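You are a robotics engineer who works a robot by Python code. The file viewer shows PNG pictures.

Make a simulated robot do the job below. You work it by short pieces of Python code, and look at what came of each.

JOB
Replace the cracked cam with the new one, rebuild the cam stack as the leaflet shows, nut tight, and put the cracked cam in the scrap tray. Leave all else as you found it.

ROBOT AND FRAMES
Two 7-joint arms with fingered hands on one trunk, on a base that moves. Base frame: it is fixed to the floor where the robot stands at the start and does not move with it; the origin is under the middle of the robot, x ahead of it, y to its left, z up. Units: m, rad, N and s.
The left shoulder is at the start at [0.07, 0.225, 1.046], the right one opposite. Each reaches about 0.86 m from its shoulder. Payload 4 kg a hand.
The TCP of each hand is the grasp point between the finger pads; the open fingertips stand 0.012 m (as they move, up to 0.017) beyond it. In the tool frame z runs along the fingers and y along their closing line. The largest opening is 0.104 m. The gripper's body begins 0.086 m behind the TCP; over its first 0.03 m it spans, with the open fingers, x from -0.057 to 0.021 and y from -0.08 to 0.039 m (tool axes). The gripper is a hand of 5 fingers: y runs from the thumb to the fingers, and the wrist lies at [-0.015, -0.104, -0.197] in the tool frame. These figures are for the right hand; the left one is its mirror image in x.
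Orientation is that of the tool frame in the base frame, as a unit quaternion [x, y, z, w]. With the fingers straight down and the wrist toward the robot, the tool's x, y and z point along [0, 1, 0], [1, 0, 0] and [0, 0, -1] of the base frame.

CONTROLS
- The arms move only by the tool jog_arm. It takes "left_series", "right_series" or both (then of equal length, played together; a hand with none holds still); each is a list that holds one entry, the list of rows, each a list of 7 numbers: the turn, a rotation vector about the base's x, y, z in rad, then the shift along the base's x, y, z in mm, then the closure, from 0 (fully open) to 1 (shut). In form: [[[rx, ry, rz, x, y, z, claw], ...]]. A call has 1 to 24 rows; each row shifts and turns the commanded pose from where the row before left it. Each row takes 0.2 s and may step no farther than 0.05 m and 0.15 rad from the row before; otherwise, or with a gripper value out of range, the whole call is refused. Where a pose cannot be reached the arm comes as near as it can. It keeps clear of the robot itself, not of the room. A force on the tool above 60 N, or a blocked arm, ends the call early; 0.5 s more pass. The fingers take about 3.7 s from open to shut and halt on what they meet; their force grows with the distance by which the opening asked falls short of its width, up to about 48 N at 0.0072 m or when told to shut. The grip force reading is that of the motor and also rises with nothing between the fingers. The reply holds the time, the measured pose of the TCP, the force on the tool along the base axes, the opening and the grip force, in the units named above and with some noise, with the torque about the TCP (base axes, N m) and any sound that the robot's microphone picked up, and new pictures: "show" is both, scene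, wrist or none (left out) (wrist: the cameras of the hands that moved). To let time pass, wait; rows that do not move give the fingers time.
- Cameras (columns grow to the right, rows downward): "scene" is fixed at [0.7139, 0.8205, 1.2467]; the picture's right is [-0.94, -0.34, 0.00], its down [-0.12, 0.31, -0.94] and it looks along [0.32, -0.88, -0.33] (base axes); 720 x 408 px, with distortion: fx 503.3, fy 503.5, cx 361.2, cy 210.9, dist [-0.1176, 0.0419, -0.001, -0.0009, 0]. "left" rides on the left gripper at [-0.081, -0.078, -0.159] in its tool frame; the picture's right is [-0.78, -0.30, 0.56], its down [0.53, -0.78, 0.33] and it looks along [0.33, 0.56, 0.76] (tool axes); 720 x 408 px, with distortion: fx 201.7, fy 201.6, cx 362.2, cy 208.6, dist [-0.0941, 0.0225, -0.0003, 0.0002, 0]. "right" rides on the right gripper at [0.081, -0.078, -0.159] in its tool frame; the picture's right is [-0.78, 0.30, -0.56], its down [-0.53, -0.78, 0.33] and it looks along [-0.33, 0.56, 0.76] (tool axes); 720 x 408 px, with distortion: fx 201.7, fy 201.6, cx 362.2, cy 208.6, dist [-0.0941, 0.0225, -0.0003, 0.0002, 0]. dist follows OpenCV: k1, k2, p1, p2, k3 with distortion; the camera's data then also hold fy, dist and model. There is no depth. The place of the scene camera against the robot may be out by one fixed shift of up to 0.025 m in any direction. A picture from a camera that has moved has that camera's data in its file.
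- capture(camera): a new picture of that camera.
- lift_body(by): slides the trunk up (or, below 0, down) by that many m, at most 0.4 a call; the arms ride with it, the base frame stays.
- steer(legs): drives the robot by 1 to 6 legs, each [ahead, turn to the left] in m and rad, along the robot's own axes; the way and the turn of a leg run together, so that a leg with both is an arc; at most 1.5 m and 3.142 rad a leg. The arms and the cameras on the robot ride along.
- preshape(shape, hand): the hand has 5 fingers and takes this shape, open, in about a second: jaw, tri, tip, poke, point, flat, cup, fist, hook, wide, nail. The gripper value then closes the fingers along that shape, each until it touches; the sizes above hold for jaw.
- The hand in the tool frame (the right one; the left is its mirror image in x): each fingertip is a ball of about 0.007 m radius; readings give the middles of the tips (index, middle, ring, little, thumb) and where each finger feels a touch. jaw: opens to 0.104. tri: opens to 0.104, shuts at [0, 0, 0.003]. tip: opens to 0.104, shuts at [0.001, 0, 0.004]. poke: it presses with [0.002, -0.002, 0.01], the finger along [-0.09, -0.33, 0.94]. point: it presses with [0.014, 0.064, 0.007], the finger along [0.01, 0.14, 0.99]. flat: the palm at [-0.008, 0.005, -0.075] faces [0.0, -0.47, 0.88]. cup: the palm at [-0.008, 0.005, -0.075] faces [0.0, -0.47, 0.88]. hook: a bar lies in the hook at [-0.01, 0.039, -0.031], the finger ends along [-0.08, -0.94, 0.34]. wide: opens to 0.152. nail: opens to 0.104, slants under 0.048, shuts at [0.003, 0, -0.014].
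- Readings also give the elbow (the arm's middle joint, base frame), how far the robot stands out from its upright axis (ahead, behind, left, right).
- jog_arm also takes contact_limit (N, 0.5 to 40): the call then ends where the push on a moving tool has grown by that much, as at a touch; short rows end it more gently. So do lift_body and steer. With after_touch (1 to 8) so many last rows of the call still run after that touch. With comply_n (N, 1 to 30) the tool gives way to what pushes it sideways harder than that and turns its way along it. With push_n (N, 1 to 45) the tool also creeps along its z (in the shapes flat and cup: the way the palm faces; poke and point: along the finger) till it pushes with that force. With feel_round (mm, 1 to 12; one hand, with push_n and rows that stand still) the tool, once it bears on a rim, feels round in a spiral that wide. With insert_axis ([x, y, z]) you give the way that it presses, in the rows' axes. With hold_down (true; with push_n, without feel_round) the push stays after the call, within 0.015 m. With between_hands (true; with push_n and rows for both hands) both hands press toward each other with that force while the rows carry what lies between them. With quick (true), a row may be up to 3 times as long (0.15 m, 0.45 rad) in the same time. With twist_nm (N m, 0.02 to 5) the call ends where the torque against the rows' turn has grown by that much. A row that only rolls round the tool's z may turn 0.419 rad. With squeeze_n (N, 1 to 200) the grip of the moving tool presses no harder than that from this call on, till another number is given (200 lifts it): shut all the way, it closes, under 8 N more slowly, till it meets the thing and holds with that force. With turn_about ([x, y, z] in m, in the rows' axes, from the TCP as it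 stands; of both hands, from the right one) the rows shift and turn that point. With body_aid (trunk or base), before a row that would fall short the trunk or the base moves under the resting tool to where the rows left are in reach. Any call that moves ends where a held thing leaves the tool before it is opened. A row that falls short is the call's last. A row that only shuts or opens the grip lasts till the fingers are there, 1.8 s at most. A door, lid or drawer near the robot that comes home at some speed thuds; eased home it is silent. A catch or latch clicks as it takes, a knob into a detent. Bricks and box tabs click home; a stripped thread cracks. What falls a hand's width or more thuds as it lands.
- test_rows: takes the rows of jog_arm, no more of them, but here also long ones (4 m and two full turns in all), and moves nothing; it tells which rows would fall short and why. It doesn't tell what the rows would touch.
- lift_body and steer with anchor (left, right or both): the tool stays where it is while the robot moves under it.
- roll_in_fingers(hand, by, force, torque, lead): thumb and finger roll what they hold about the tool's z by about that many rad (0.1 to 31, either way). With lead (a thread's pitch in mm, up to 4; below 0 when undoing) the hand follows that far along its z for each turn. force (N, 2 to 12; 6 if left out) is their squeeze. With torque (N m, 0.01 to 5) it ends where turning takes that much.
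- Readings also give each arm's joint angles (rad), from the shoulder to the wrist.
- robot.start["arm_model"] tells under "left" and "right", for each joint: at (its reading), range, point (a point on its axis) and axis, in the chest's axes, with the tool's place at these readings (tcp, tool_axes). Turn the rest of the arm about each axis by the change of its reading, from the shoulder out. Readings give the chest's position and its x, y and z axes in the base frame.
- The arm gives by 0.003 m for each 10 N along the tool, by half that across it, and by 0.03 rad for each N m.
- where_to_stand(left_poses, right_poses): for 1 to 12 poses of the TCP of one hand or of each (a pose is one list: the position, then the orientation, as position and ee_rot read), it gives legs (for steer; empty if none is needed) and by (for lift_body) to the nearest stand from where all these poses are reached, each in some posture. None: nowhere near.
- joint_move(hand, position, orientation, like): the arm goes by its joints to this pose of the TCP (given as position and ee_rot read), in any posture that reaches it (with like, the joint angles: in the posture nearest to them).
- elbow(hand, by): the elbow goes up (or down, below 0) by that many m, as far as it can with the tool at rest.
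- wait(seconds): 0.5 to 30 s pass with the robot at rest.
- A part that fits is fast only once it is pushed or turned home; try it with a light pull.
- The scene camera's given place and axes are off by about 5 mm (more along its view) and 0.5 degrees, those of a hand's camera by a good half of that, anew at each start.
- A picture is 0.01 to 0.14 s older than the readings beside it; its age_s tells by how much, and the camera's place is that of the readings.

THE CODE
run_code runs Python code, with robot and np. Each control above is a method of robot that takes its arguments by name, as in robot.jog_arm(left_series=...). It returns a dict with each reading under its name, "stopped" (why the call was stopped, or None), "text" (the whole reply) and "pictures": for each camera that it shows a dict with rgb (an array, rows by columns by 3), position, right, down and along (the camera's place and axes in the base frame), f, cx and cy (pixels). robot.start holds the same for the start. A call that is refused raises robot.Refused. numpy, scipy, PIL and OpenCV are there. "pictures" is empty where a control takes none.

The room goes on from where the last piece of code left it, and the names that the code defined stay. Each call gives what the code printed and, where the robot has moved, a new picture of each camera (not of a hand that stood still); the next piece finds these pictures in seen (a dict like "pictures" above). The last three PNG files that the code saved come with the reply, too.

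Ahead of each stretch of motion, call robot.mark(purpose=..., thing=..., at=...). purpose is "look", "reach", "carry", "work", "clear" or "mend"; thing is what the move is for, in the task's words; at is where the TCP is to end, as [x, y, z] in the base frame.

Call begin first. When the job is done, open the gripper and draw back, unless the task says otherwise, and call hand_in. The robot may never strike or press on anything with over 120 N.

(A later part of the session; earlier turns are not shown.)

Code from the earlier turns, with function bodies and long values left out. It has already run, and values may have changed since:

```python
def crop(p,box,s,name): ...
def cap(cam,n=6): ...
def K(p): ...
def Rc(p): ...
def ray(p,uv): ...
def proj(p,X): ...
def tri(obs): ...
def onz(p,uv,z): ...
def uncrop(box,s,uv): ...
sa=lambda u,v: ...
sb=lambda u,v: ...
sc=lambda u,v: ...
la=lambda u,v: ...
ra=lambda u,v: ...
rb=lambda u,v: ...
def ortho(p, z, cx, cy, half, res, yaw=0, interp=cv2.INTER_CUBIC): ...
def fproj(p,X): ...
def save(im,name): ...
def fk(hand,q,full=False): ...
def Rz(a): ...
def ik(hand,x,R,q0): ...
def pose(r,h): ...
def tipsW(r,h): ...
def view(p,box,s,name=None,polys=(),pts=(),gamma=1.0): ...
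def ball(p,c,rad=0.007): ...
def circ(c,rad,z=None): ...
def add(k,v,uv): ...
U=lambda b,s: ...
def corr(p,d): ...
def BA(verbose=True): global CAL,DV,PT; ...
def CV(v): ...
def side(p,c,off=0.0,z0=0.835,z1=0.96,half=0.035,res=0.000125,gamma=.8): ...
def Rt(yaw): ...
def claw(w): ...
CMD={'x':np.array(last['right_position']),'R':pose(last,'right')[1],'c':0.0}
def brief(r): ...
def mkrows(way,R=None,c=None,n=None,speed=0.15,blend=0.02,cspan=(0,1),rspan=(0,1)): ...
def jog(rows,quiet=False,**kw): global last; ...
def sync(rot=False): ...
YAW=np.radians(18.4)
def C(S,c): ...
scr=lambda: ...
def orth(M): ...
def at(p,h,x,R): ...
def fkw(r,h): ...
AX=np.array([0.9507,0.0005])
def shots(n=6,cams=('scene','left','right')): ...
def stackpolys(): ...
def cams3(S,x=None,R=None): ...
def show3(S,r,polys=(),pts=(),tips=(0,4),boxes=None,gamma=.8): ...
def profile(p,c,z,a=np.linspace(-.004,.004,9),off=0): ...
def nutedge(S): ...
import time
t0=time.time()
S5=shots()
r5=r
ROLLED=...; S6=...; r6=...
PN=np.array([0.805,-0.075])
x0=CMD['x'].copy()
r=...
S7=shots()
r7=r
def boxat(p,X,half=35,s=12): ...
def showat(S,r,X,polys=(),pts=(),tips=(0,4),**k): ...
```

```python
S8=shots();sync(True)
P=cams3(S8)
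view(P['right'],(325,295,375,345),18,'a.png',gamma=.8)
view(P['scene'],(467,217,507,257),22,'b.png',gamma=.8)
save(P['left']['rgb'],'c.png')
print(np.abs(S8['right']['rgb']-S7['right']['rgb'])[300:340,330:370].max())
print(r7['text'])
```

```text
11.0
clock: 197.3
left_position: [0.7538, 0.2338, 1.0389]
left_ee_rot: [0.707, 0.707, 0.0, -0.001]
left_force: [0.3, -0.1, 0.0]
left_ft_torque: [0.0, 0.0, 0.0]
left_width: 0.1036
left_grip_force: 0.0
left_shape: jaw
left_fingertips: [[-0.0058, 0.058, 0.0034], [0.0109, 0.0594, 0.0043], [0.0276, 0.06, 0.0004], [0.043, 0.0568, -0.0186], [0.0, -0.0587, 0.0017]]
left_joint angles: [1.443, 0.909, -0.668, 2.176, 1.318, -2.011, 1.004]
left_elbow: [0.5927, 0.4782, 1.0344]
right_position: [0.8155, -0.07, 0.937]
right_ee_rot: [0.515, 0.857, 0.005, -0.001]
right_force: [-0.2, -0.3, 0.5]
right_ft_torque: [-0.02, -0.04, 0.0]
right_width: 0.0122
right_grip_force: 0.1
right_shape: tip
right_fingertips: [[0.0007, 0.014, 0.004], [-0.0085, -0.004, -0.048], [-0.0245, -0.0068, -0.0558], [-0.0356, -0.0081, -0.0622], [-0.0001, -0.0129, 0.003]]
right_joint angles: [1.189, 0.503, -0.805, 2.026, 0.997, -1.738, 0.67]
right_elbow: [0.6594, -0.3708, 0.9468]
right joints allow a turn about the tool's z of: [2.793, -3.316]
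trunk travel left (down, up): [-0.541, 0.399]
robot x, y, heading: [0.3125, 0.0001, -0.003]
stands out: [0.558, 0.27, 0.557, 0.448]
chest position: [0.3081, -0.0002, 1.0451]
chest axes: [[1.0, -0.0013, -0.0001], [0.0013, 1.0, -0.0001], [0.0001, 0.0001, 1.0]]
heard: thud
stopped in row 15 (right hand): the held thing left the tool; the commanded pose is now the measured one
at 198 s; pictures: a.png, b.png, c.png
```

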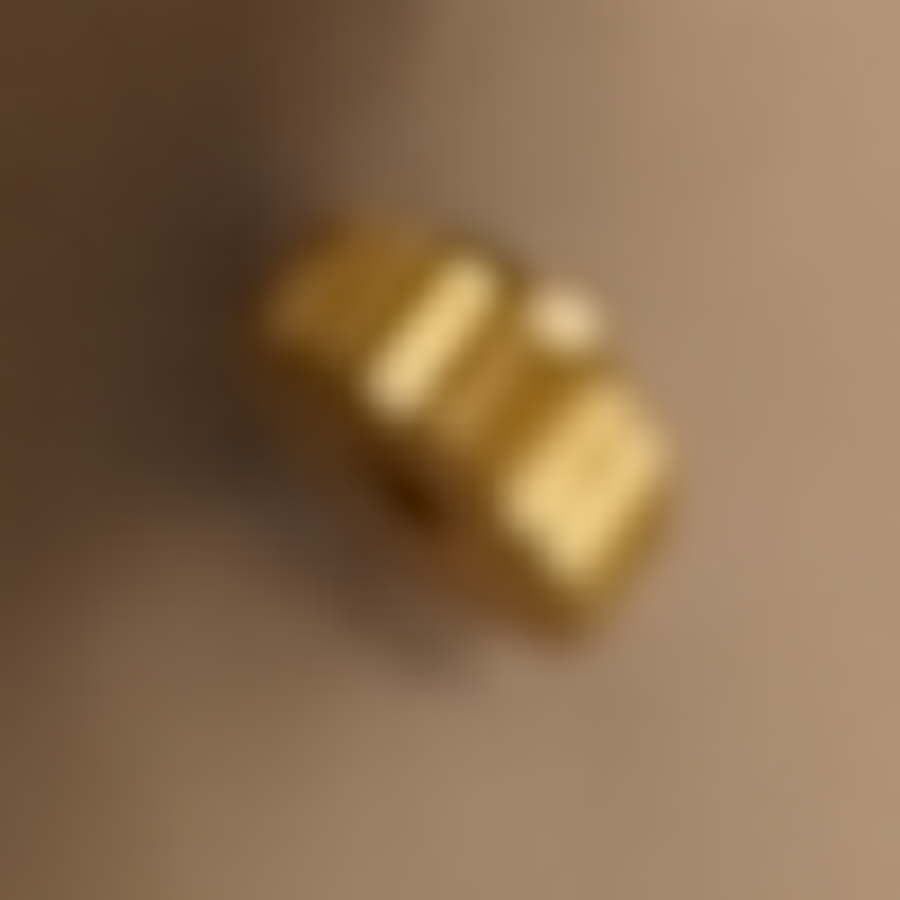

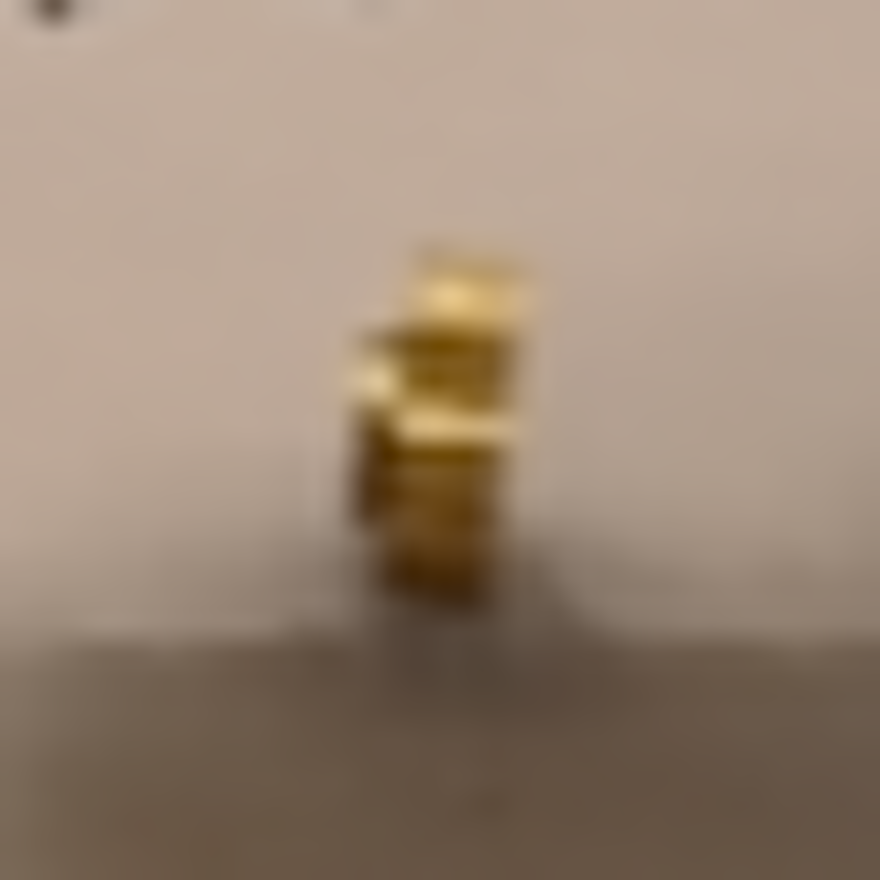

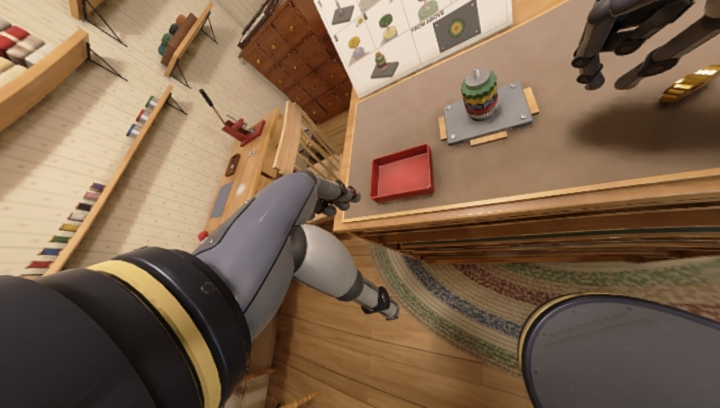

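```python
x,R=pose(r7,'right');P=cams3(S8,x,R)
X,e=tri([(P['right'],uncrop((325,295),18,(460,428))),(P['scene'],uncrop((467,217),22,(452,428)))]);print(X,e)
def cyl(c,a,rad,h0,h1):
    a=np.array(a,float);a/=np.linalg.norm(a);u=np.cross(a,[0.01,0.02,1.]);u/=np.linalg.norm(u);v=np.cross(a,u);t=np.linspace(0,2*np.pi,60)[:,None]
    return [np.array(c)+a*h+rad*(np.cos(t)*u+np.sin(t)*v) for h in (h0,h1)]
a=np.array([np.cos(0.07),np.sin(0.07),0])
pl=cyl(X,a,0.0152,-.005,.005)+cyl(X,a,0.007,.005,.008)
view(P['right'],(325,295,375,345),18,'a.png',pl,gamma=.8)
view(P['scene'],(467,217,507,257),22,'b.png',pl,gamma=.8)
view(P['left'],(640,45,720,125),11,'c.png',pl,gamma=.8);
```

```text
[ 0.7987 -0.1503  0.8583] [array([-0.,  0.]), array([-0., -0.])]
at 198 s; pictures: a.png, b.png, c.png
```

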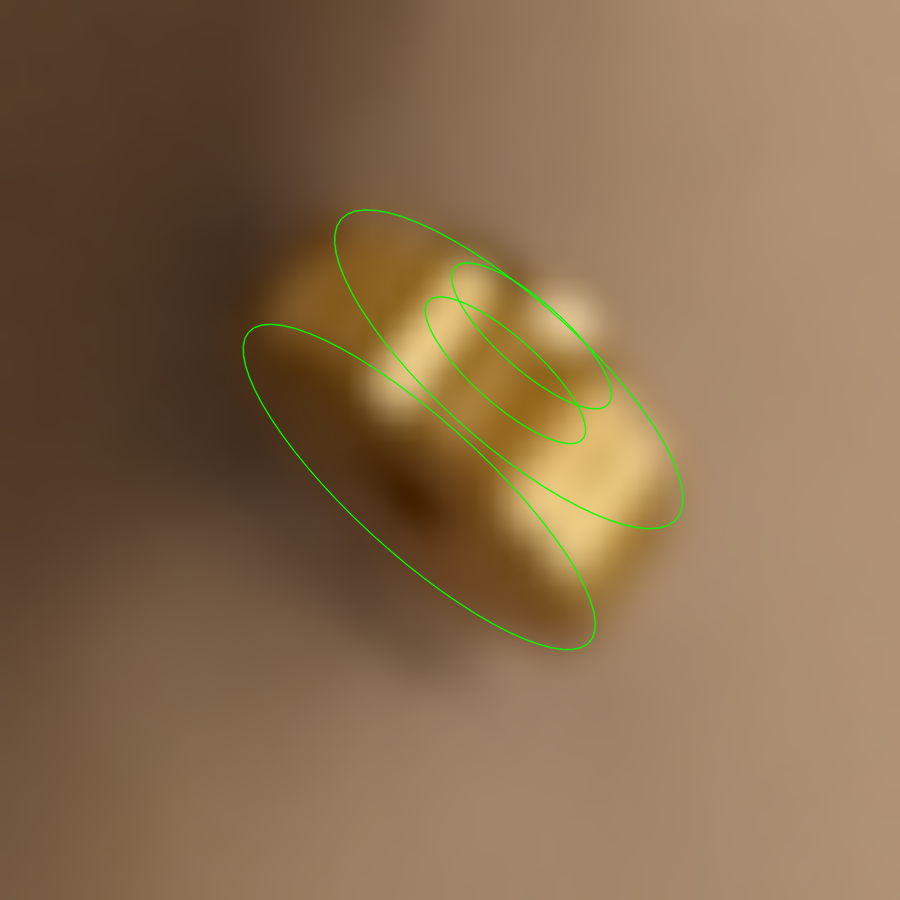

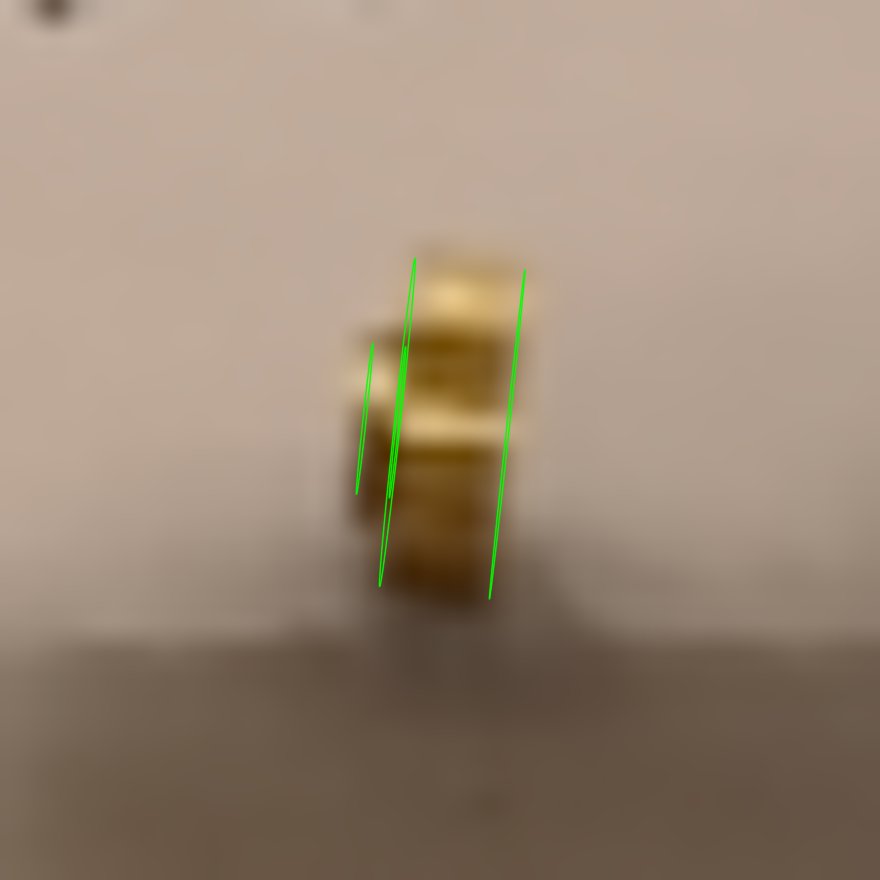

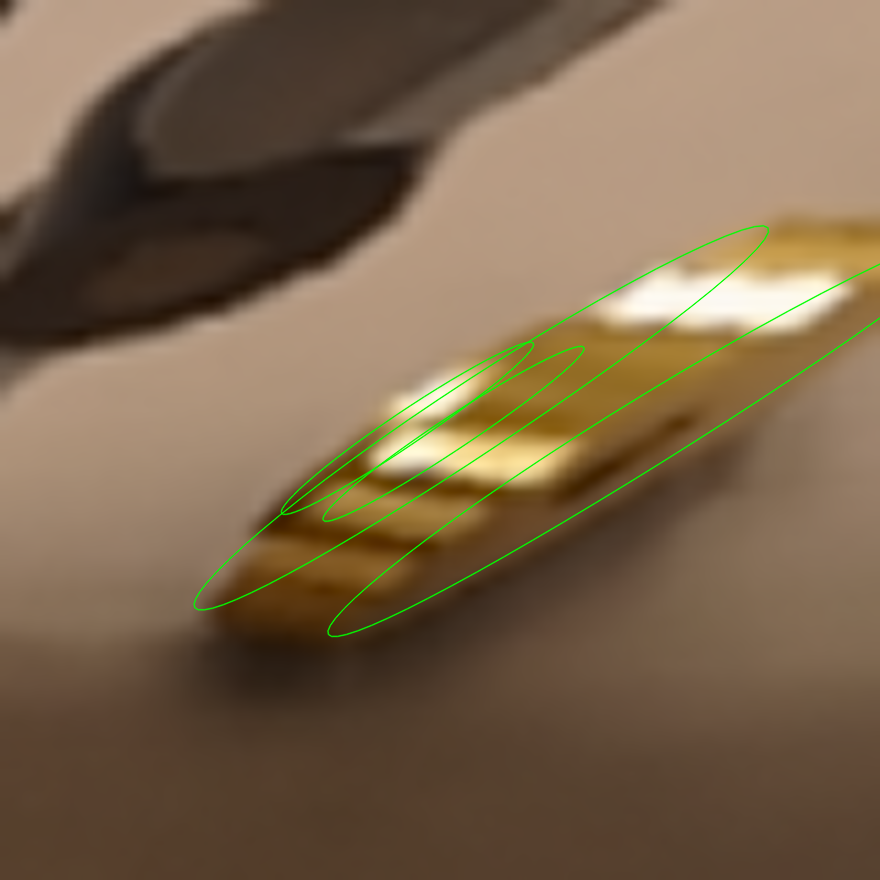

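```python
NUT=X.copy();an=a.copy()
ey=np.array([np.cos(YAW),np.sin(YAW),0]);ex=np.array([-np.sin(YAW),np.cos(YAW),0])
th=NUT-an*0.018+[0,0,0.009];tgt=th+ey*0.036+[0,0,0.003]
robot.mark(purpose="mend",thing="nut",at=[float(v) for v in tgt+an*0.018])
last=robot.preshape(shape='tri',hand='right');brief(last)
sync(True);CMD['c']=0.0
r=jog(mkrows([tgt+[0,0,0.04],tgt],Rt(YAW),claw(0.058),n=12,blend=0.025,rspan=(0,.8),cspan=(0,.95)))
S9=shots();r9=r
showat(S9,r9,NUT,pl,tips=(0,1,4))
```

```text
t 198.5 stopped: None | pos [ 0.8156 -0.07    0.9368] cmd [ 0.8155 -0.07    0.937 ] yaw,ry,rx deg [28.15 -0.24  0.39]
  F [0.0, 0.8, 0.1] T [0.0, 0.0, 0.0] w 0.0953 grip 0.0 q [1.189, 0.503, -0.805, 2.025, 0.998, -1.738, 0.667] chest [0.3081, -0.0002, 1.045]
  tips [[0.0079, 0.0526, 0.0044], [-0.0097, 0.0535, 0.0037], [-0.0245, -0.0068, -0.0558], [-0.0356, -0.0081, -0.0622], [0.0007, -0.0575, 0.0015]]
t 201.5 stopped: None | pos [ 0.8151 -0.1403  0.8703] cmd [ 0.8149 -0.1402  0.8703] yaw,ry,rx deg [18.55 -0.07  0.09]
  F [-0.3, 0.5, -0.3] T [-0.01, 0.0, -0.01] w 0.0646 grip 0.0 q [0.981, 0.709, -0.778, 2.136, 0.887, -1.642, 0.717] chest [0.3081, -0.0002, 1.045]
  tips [[0.0078, 0.0361, 0.0043], [-0.0089, 0.0353, 0.0037], [-0.0245, -0.0068, -0.0558], [-0.0374, -0.0081, -0.0616], [0.0001, -0.0389, 0.0043]]
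   right joints allow a turn about the tool's z of [2.618, -3.665]
at 202 s; pictures: scene, right, a.png, b.png, c.png
```

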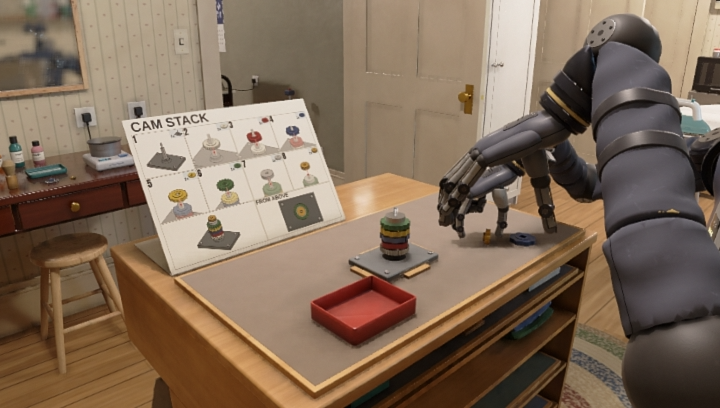

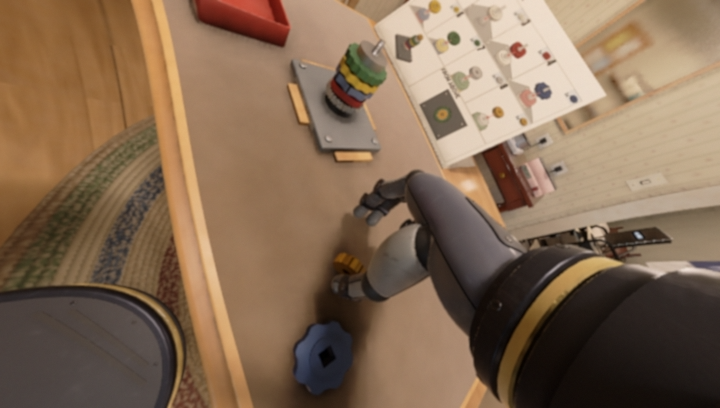

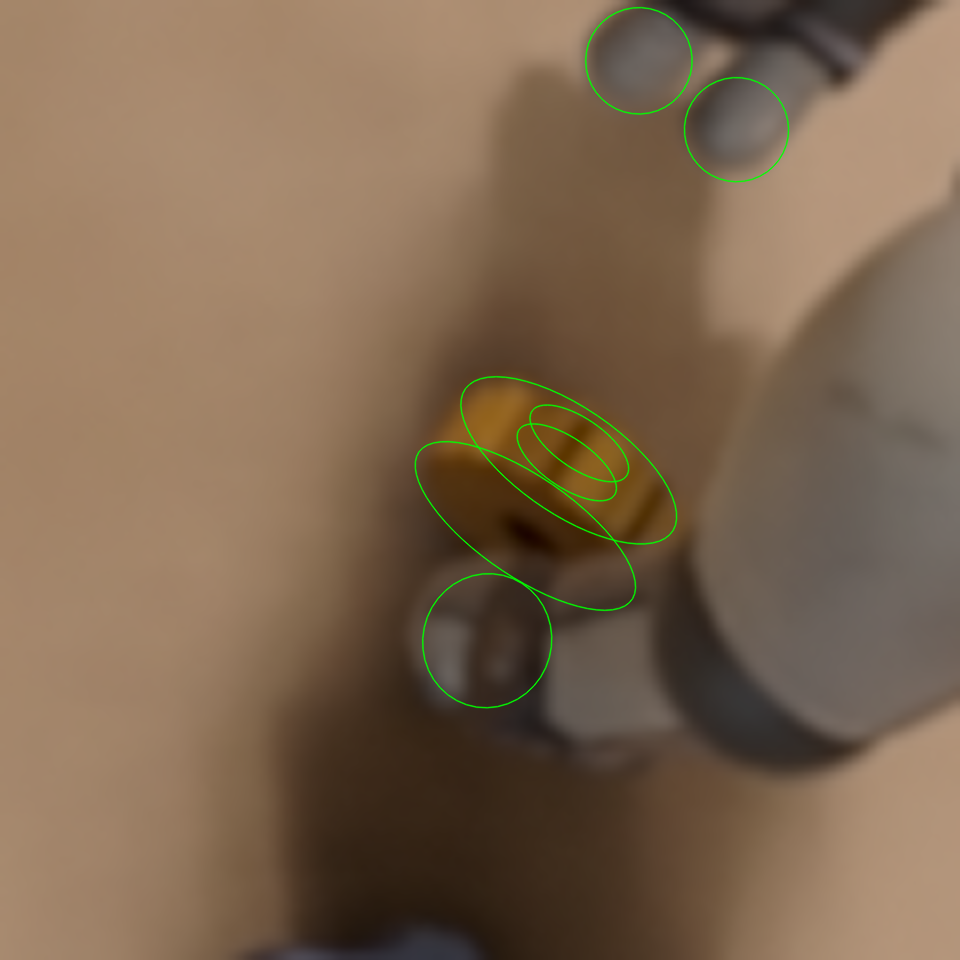

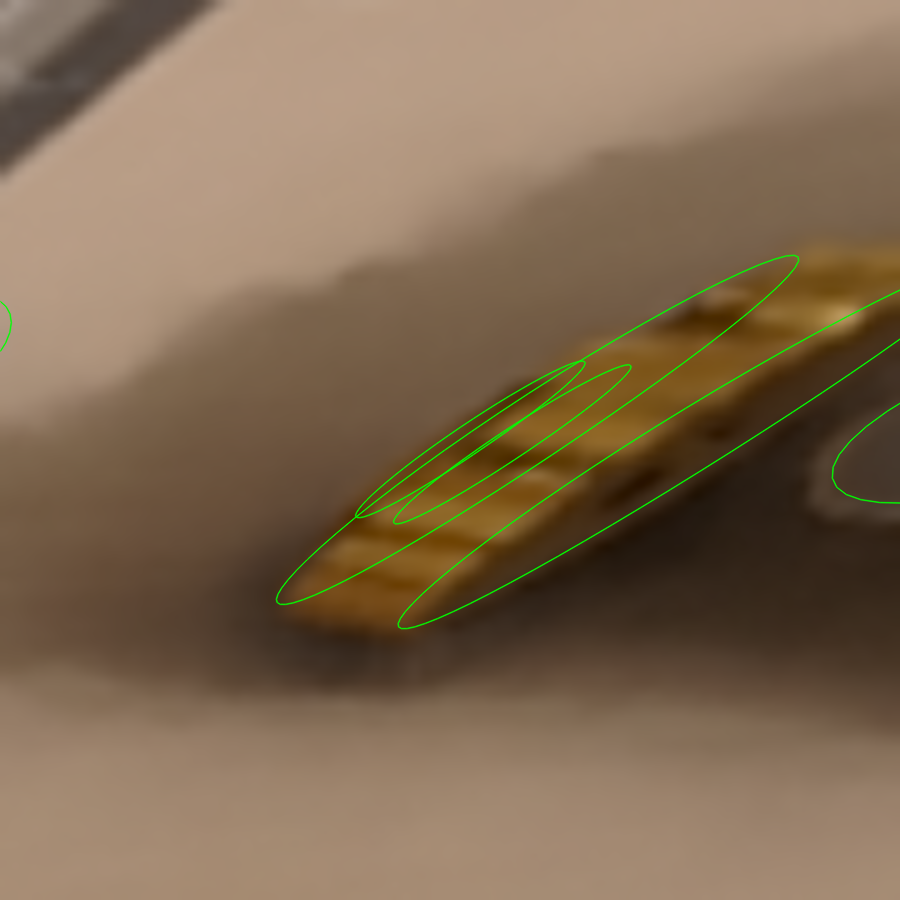

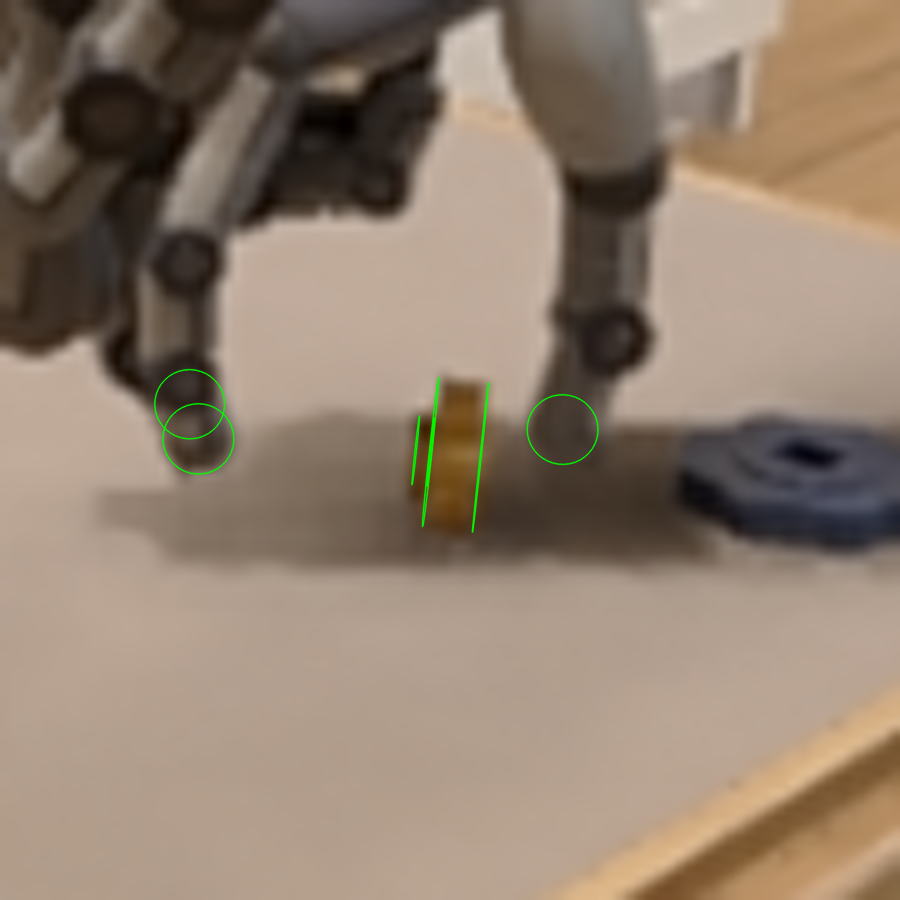

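```python
r=jog(mkrows([CMD['x']+[0.020,0.0018,0.001]],None,None,n=4))
S10=shots();r10=r
showat(S10,r10,NUT+[0.02,0,-0.005],(),tips=(0,1,4))
```

```text
t 202.9 stopped: None | pos [ 0.8334 -0.1387  0.8709] cmd [ 0.8349 -0.1384  0.8713] yaw,ry,rx deg [18.55 -0.16  0.03]
  F [0.3, 0.8, -0.8] T [-0.02, 0.0, -0.01] w 0.0593 grip 0.0 q [1.004, 0.681, -0.787, 2.061, 0.881, -1.623, 0.677] chest [0.3083, -0.0001, 1.045]
  tips [[0.0078, 0.0361, 0.0043], [-0.0089, 0.0353, 0.0037], [-0.0245, -0.0068, -0.0558], [-0.0374, -0.0081, -0.0616], [0.0002, -0.0372, 0.0024]]
   right joints allow a turn about the tool's z of [2.269, -3.491]
at 203 s; pictures: scene, right, a.png, b.png, c.png
```

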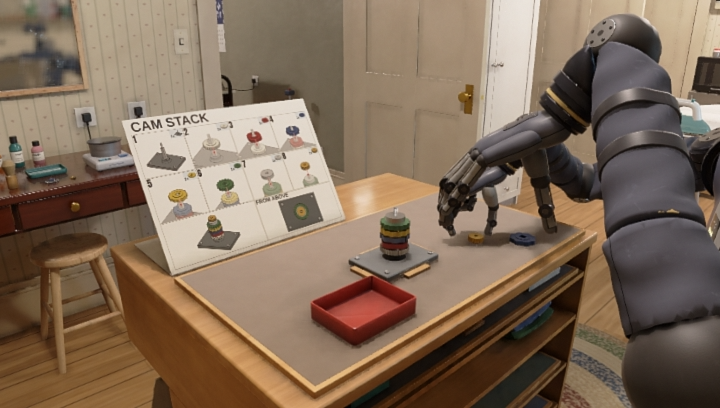

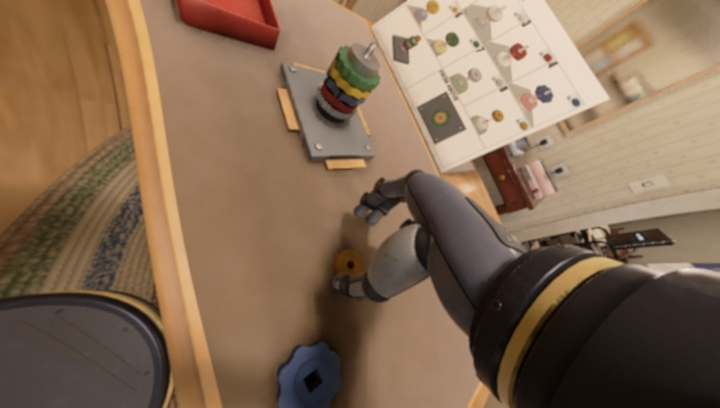

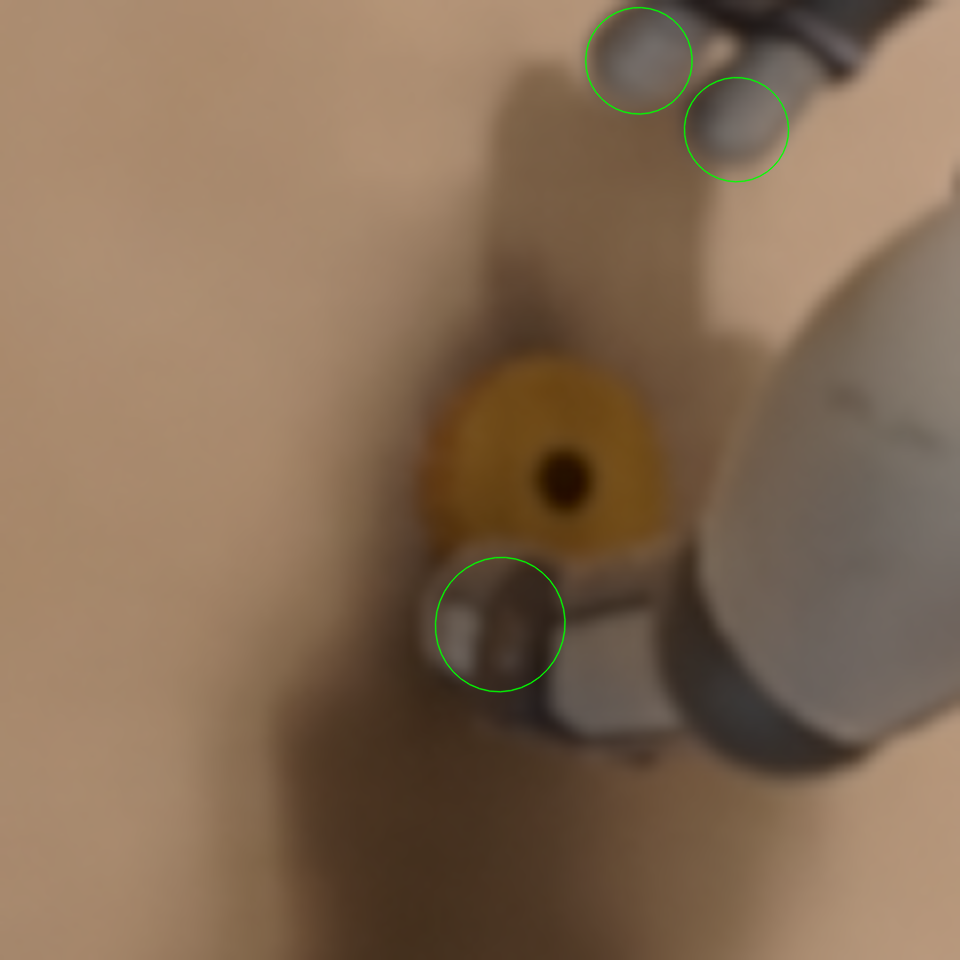

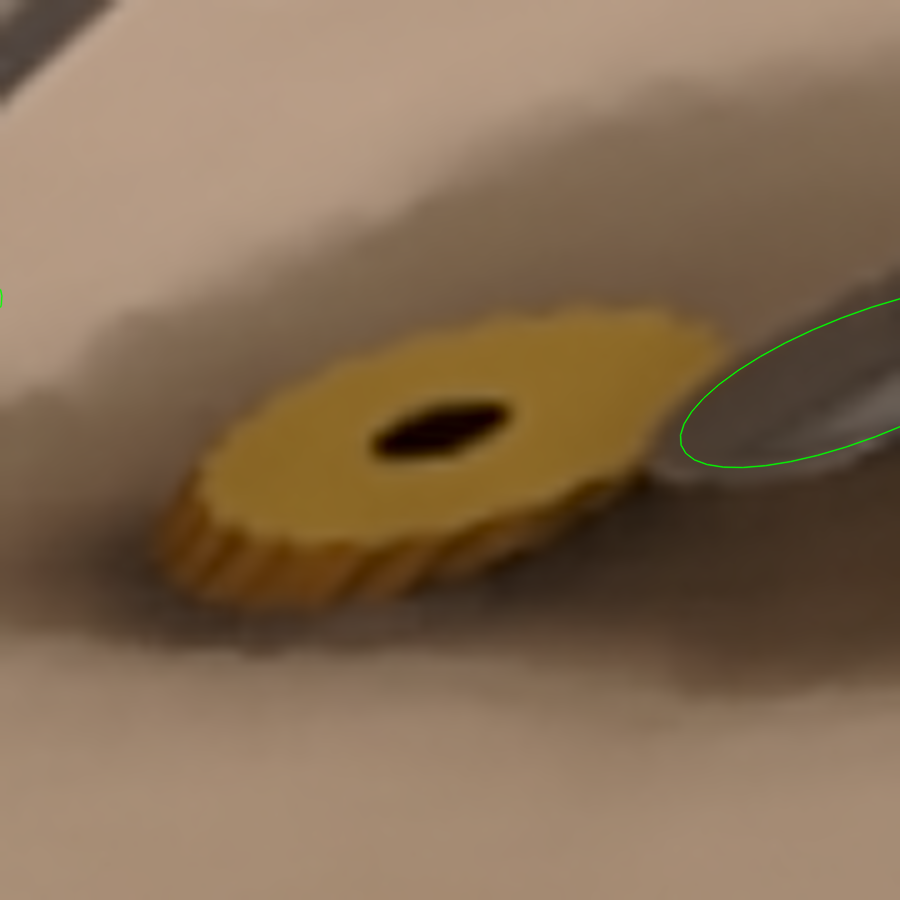

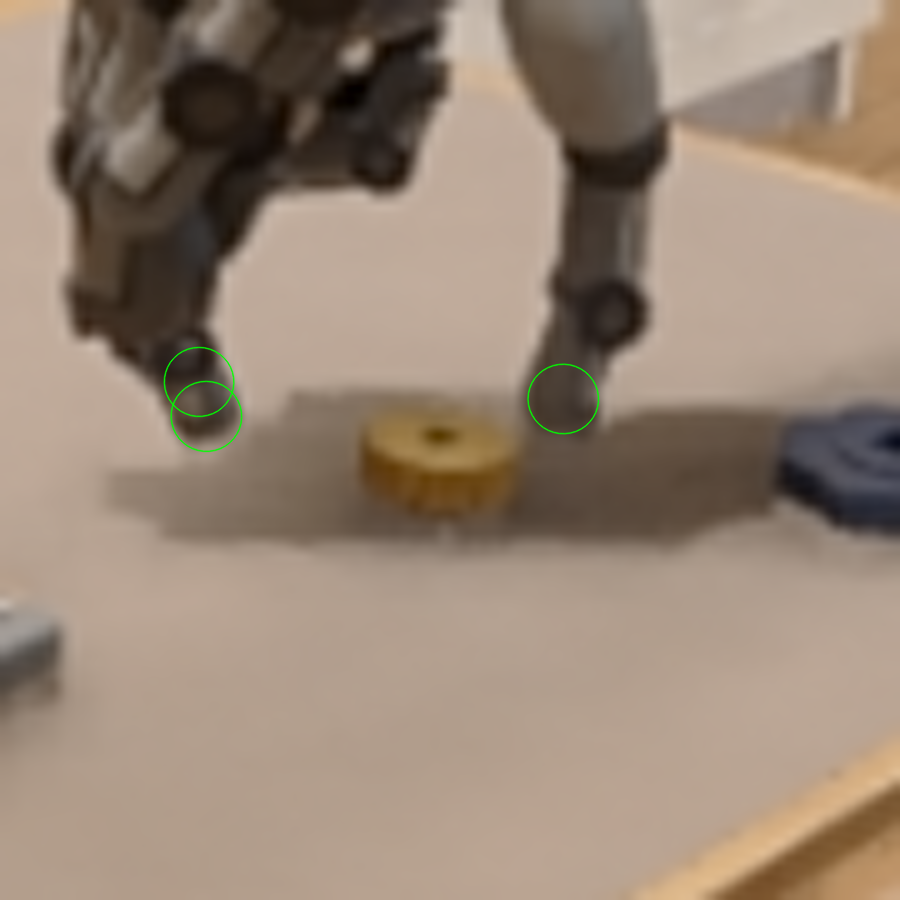

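```python
P=cams3(S10)
bs=boxat(P['scene'],NUT+[0.02,0,-0.005],45,10)[0];bl=boxat(P['left'],NUT+[0.02,0,-0.005],45,10)[0]
o=[(P['right'],uncrop((280,205),8,(564,480))),(P['scene'],uncrop(bs,10,(438,435))),(P['left'],uncrop(bl,10,(441,431)))]
print(tri(o),tri(o[:2]),onz(*o[0],0.8562))
NUT2=tri(o)[0]
save(np.hstack([side(P['scene'],AX,0,0.88,0.965,0.035,0.000125),side(P['scene'],AX,0.018,0.88,0.965,0.035,0.000125),side(P['right'],AX,0,0.88,0.965,0.035,0.000125)]),'a.png')
view(P['left'],(450,55,510,125),14,'b.png',gamma=.8)
save(np.hstack([ortho(cams3(S9)['right'],0.853,0.7302,-0.1848,0.035,0.0001)*1.6,ortho(CV('r1'),0.853,0.7302,-0.1848,0.035,0.0001)]),'c.png')
```

```text
(array([ 0.8221, -0.15  ,  0.8569]), [array([-0.5,  0.5]), array([0.1, 0. ]), array([-0.5, -0.5])]) (array([ 0.8224, -0.15  ,  0.8571]), [array([-0.2,  0.2]), array([-0.1, -0.1])]) [ 0.8232 -0.1504  0.8562]
at 203 s; pictures: a.png, b.png, c.png
```

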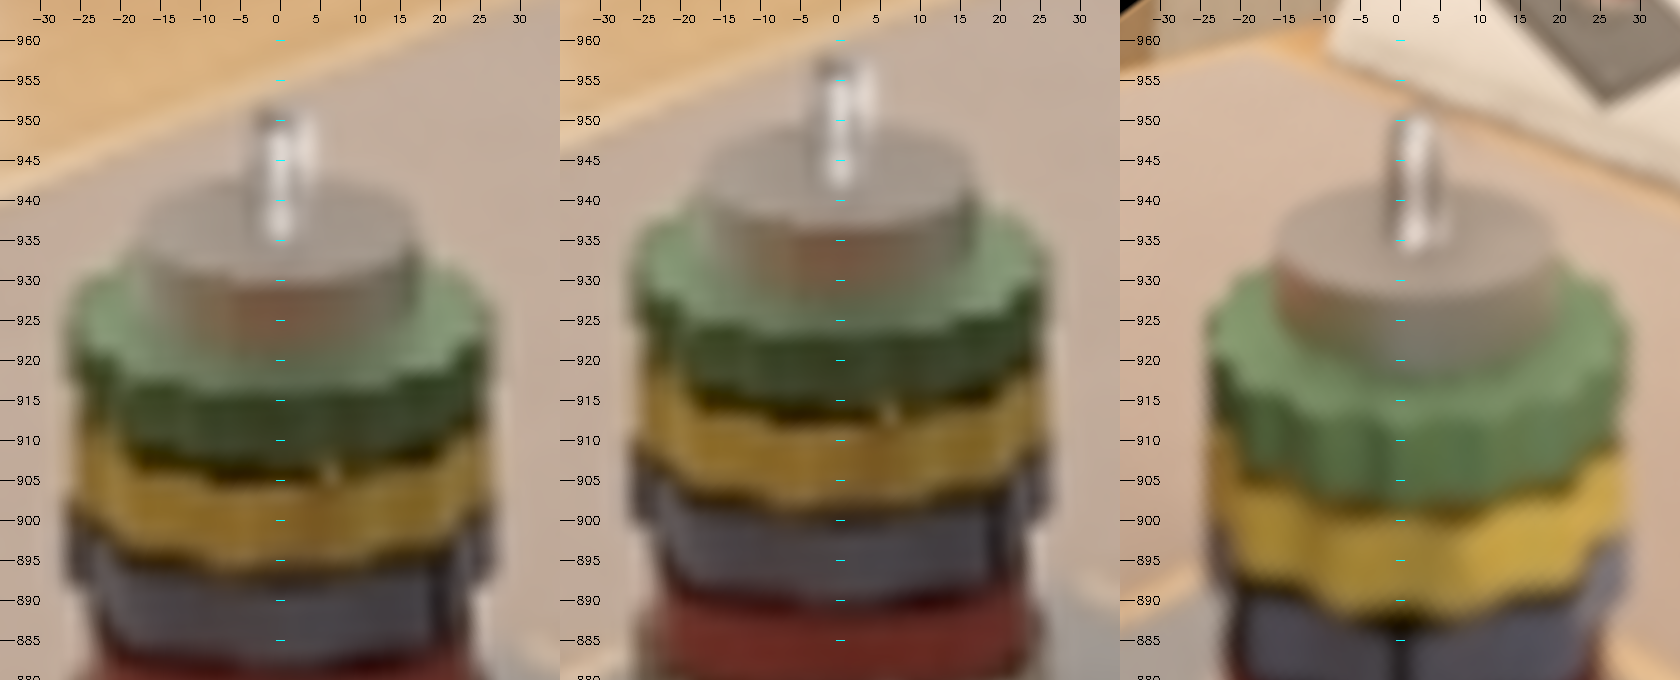

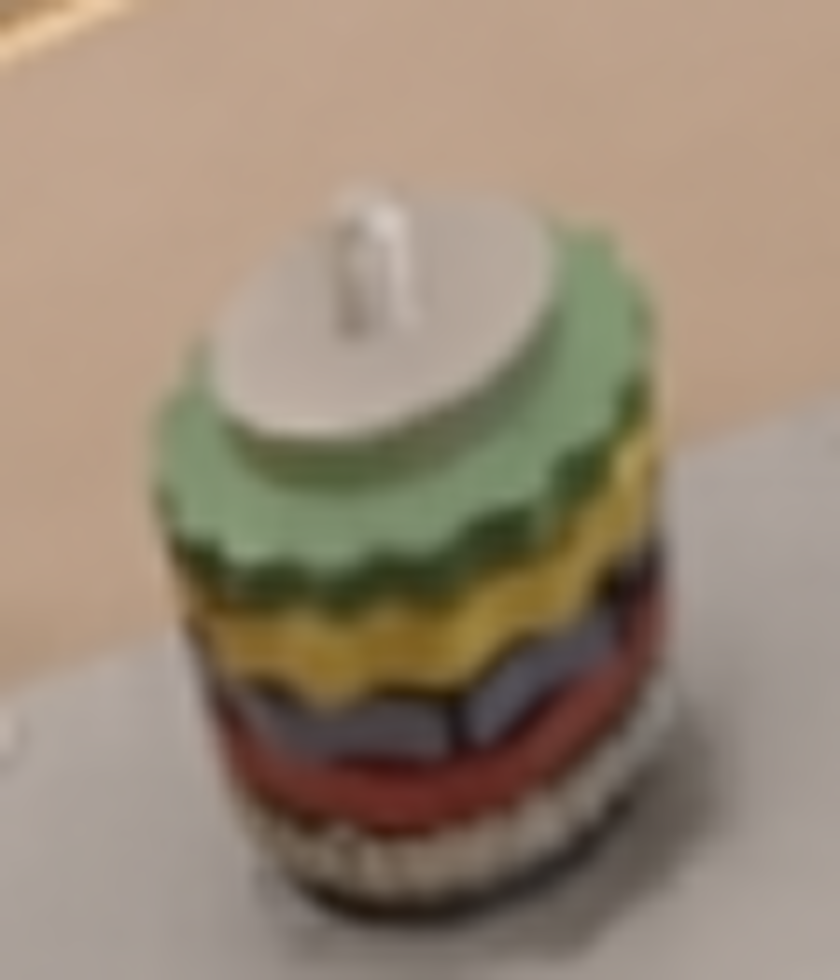

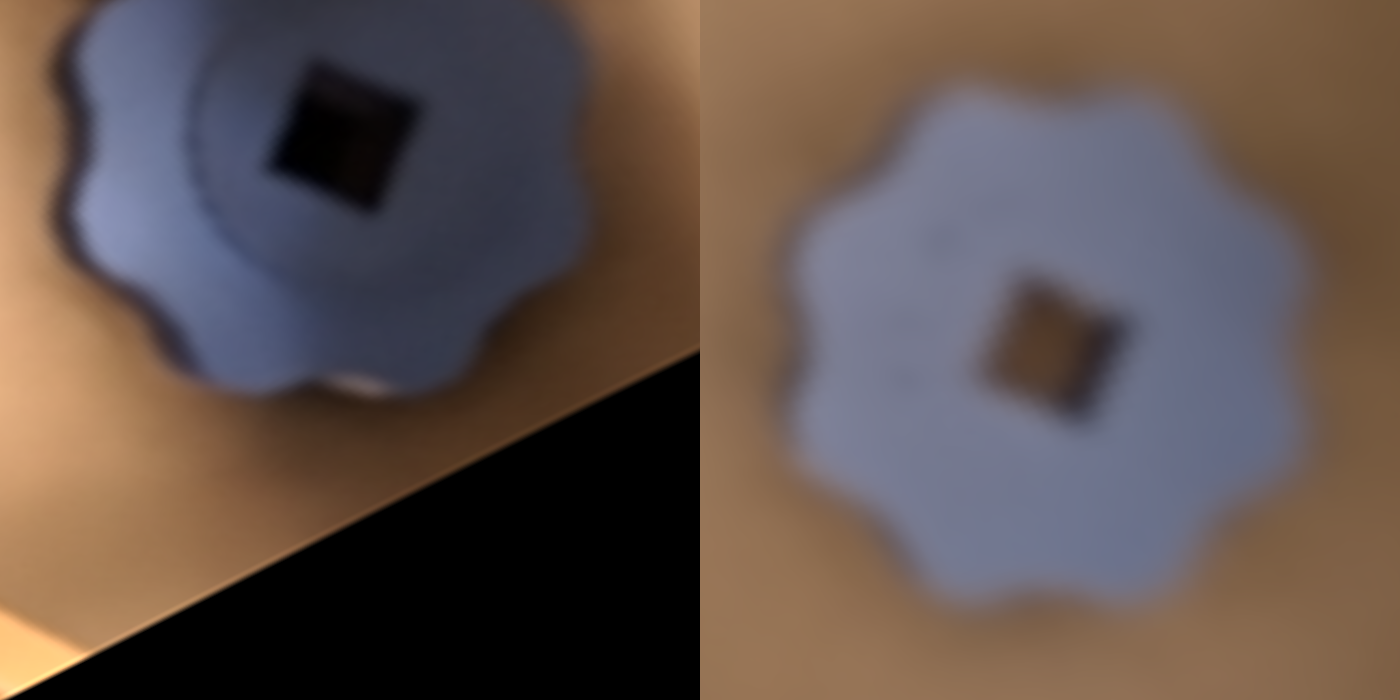

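```python
AC=np.array([0.9500,0.0009])   # commanded TCP xy that centres on the shaft
robot.mark(purpose="reach",thing="washer",at=[*AC,0.937])
x0=CMD['x'].copy()
r=jog(mkrows([x0+[0.01,0.01,0.07],[0.90,-0.05,0.985],[*AC,0.985],[*AC,0.9375]],Rt(YAW),claw(0.046),n=16,blend=0.03,cspan=(0.2,0.8)))
S11=shots();r11=r
wp=[circ([*AX,0.9365],0.0175),circ([*AX,0.9255],0.0265)]
show3(S11,r11,wp,scr(),tips=(0,1,4))
```

```text
t 206.4 stopped: None | pos [0.9511 0.0027 0.9373] cmd [0.95   0.0009 0.9375] yaw,ry,rx deg [18.55 -0.16  0.03]
  F [0.4, -0.4, 0.3] T [-0.02, -0.03, 0.01] w 0.0463 grip 0.0 q [1.388, 0.209, -0.995, 1.393, 0.853, -1.541, 0.634] chest [0.3096, -0.0008, 1.0446]
  tips [[0.0096, 0.0301, 0.0036], [-0.0093, 0.0302, 0.0038], [-0.0245, -0.0068, -0.0558], [-0.0359, -0.0081, -0.062], [0.0003, -0.0311, 0.0032]]
   right joints allow a turn about the tool's z of [1.571, -1.571]
at 206 s; pictures: scene, right, a.png, b.png, c.png
```

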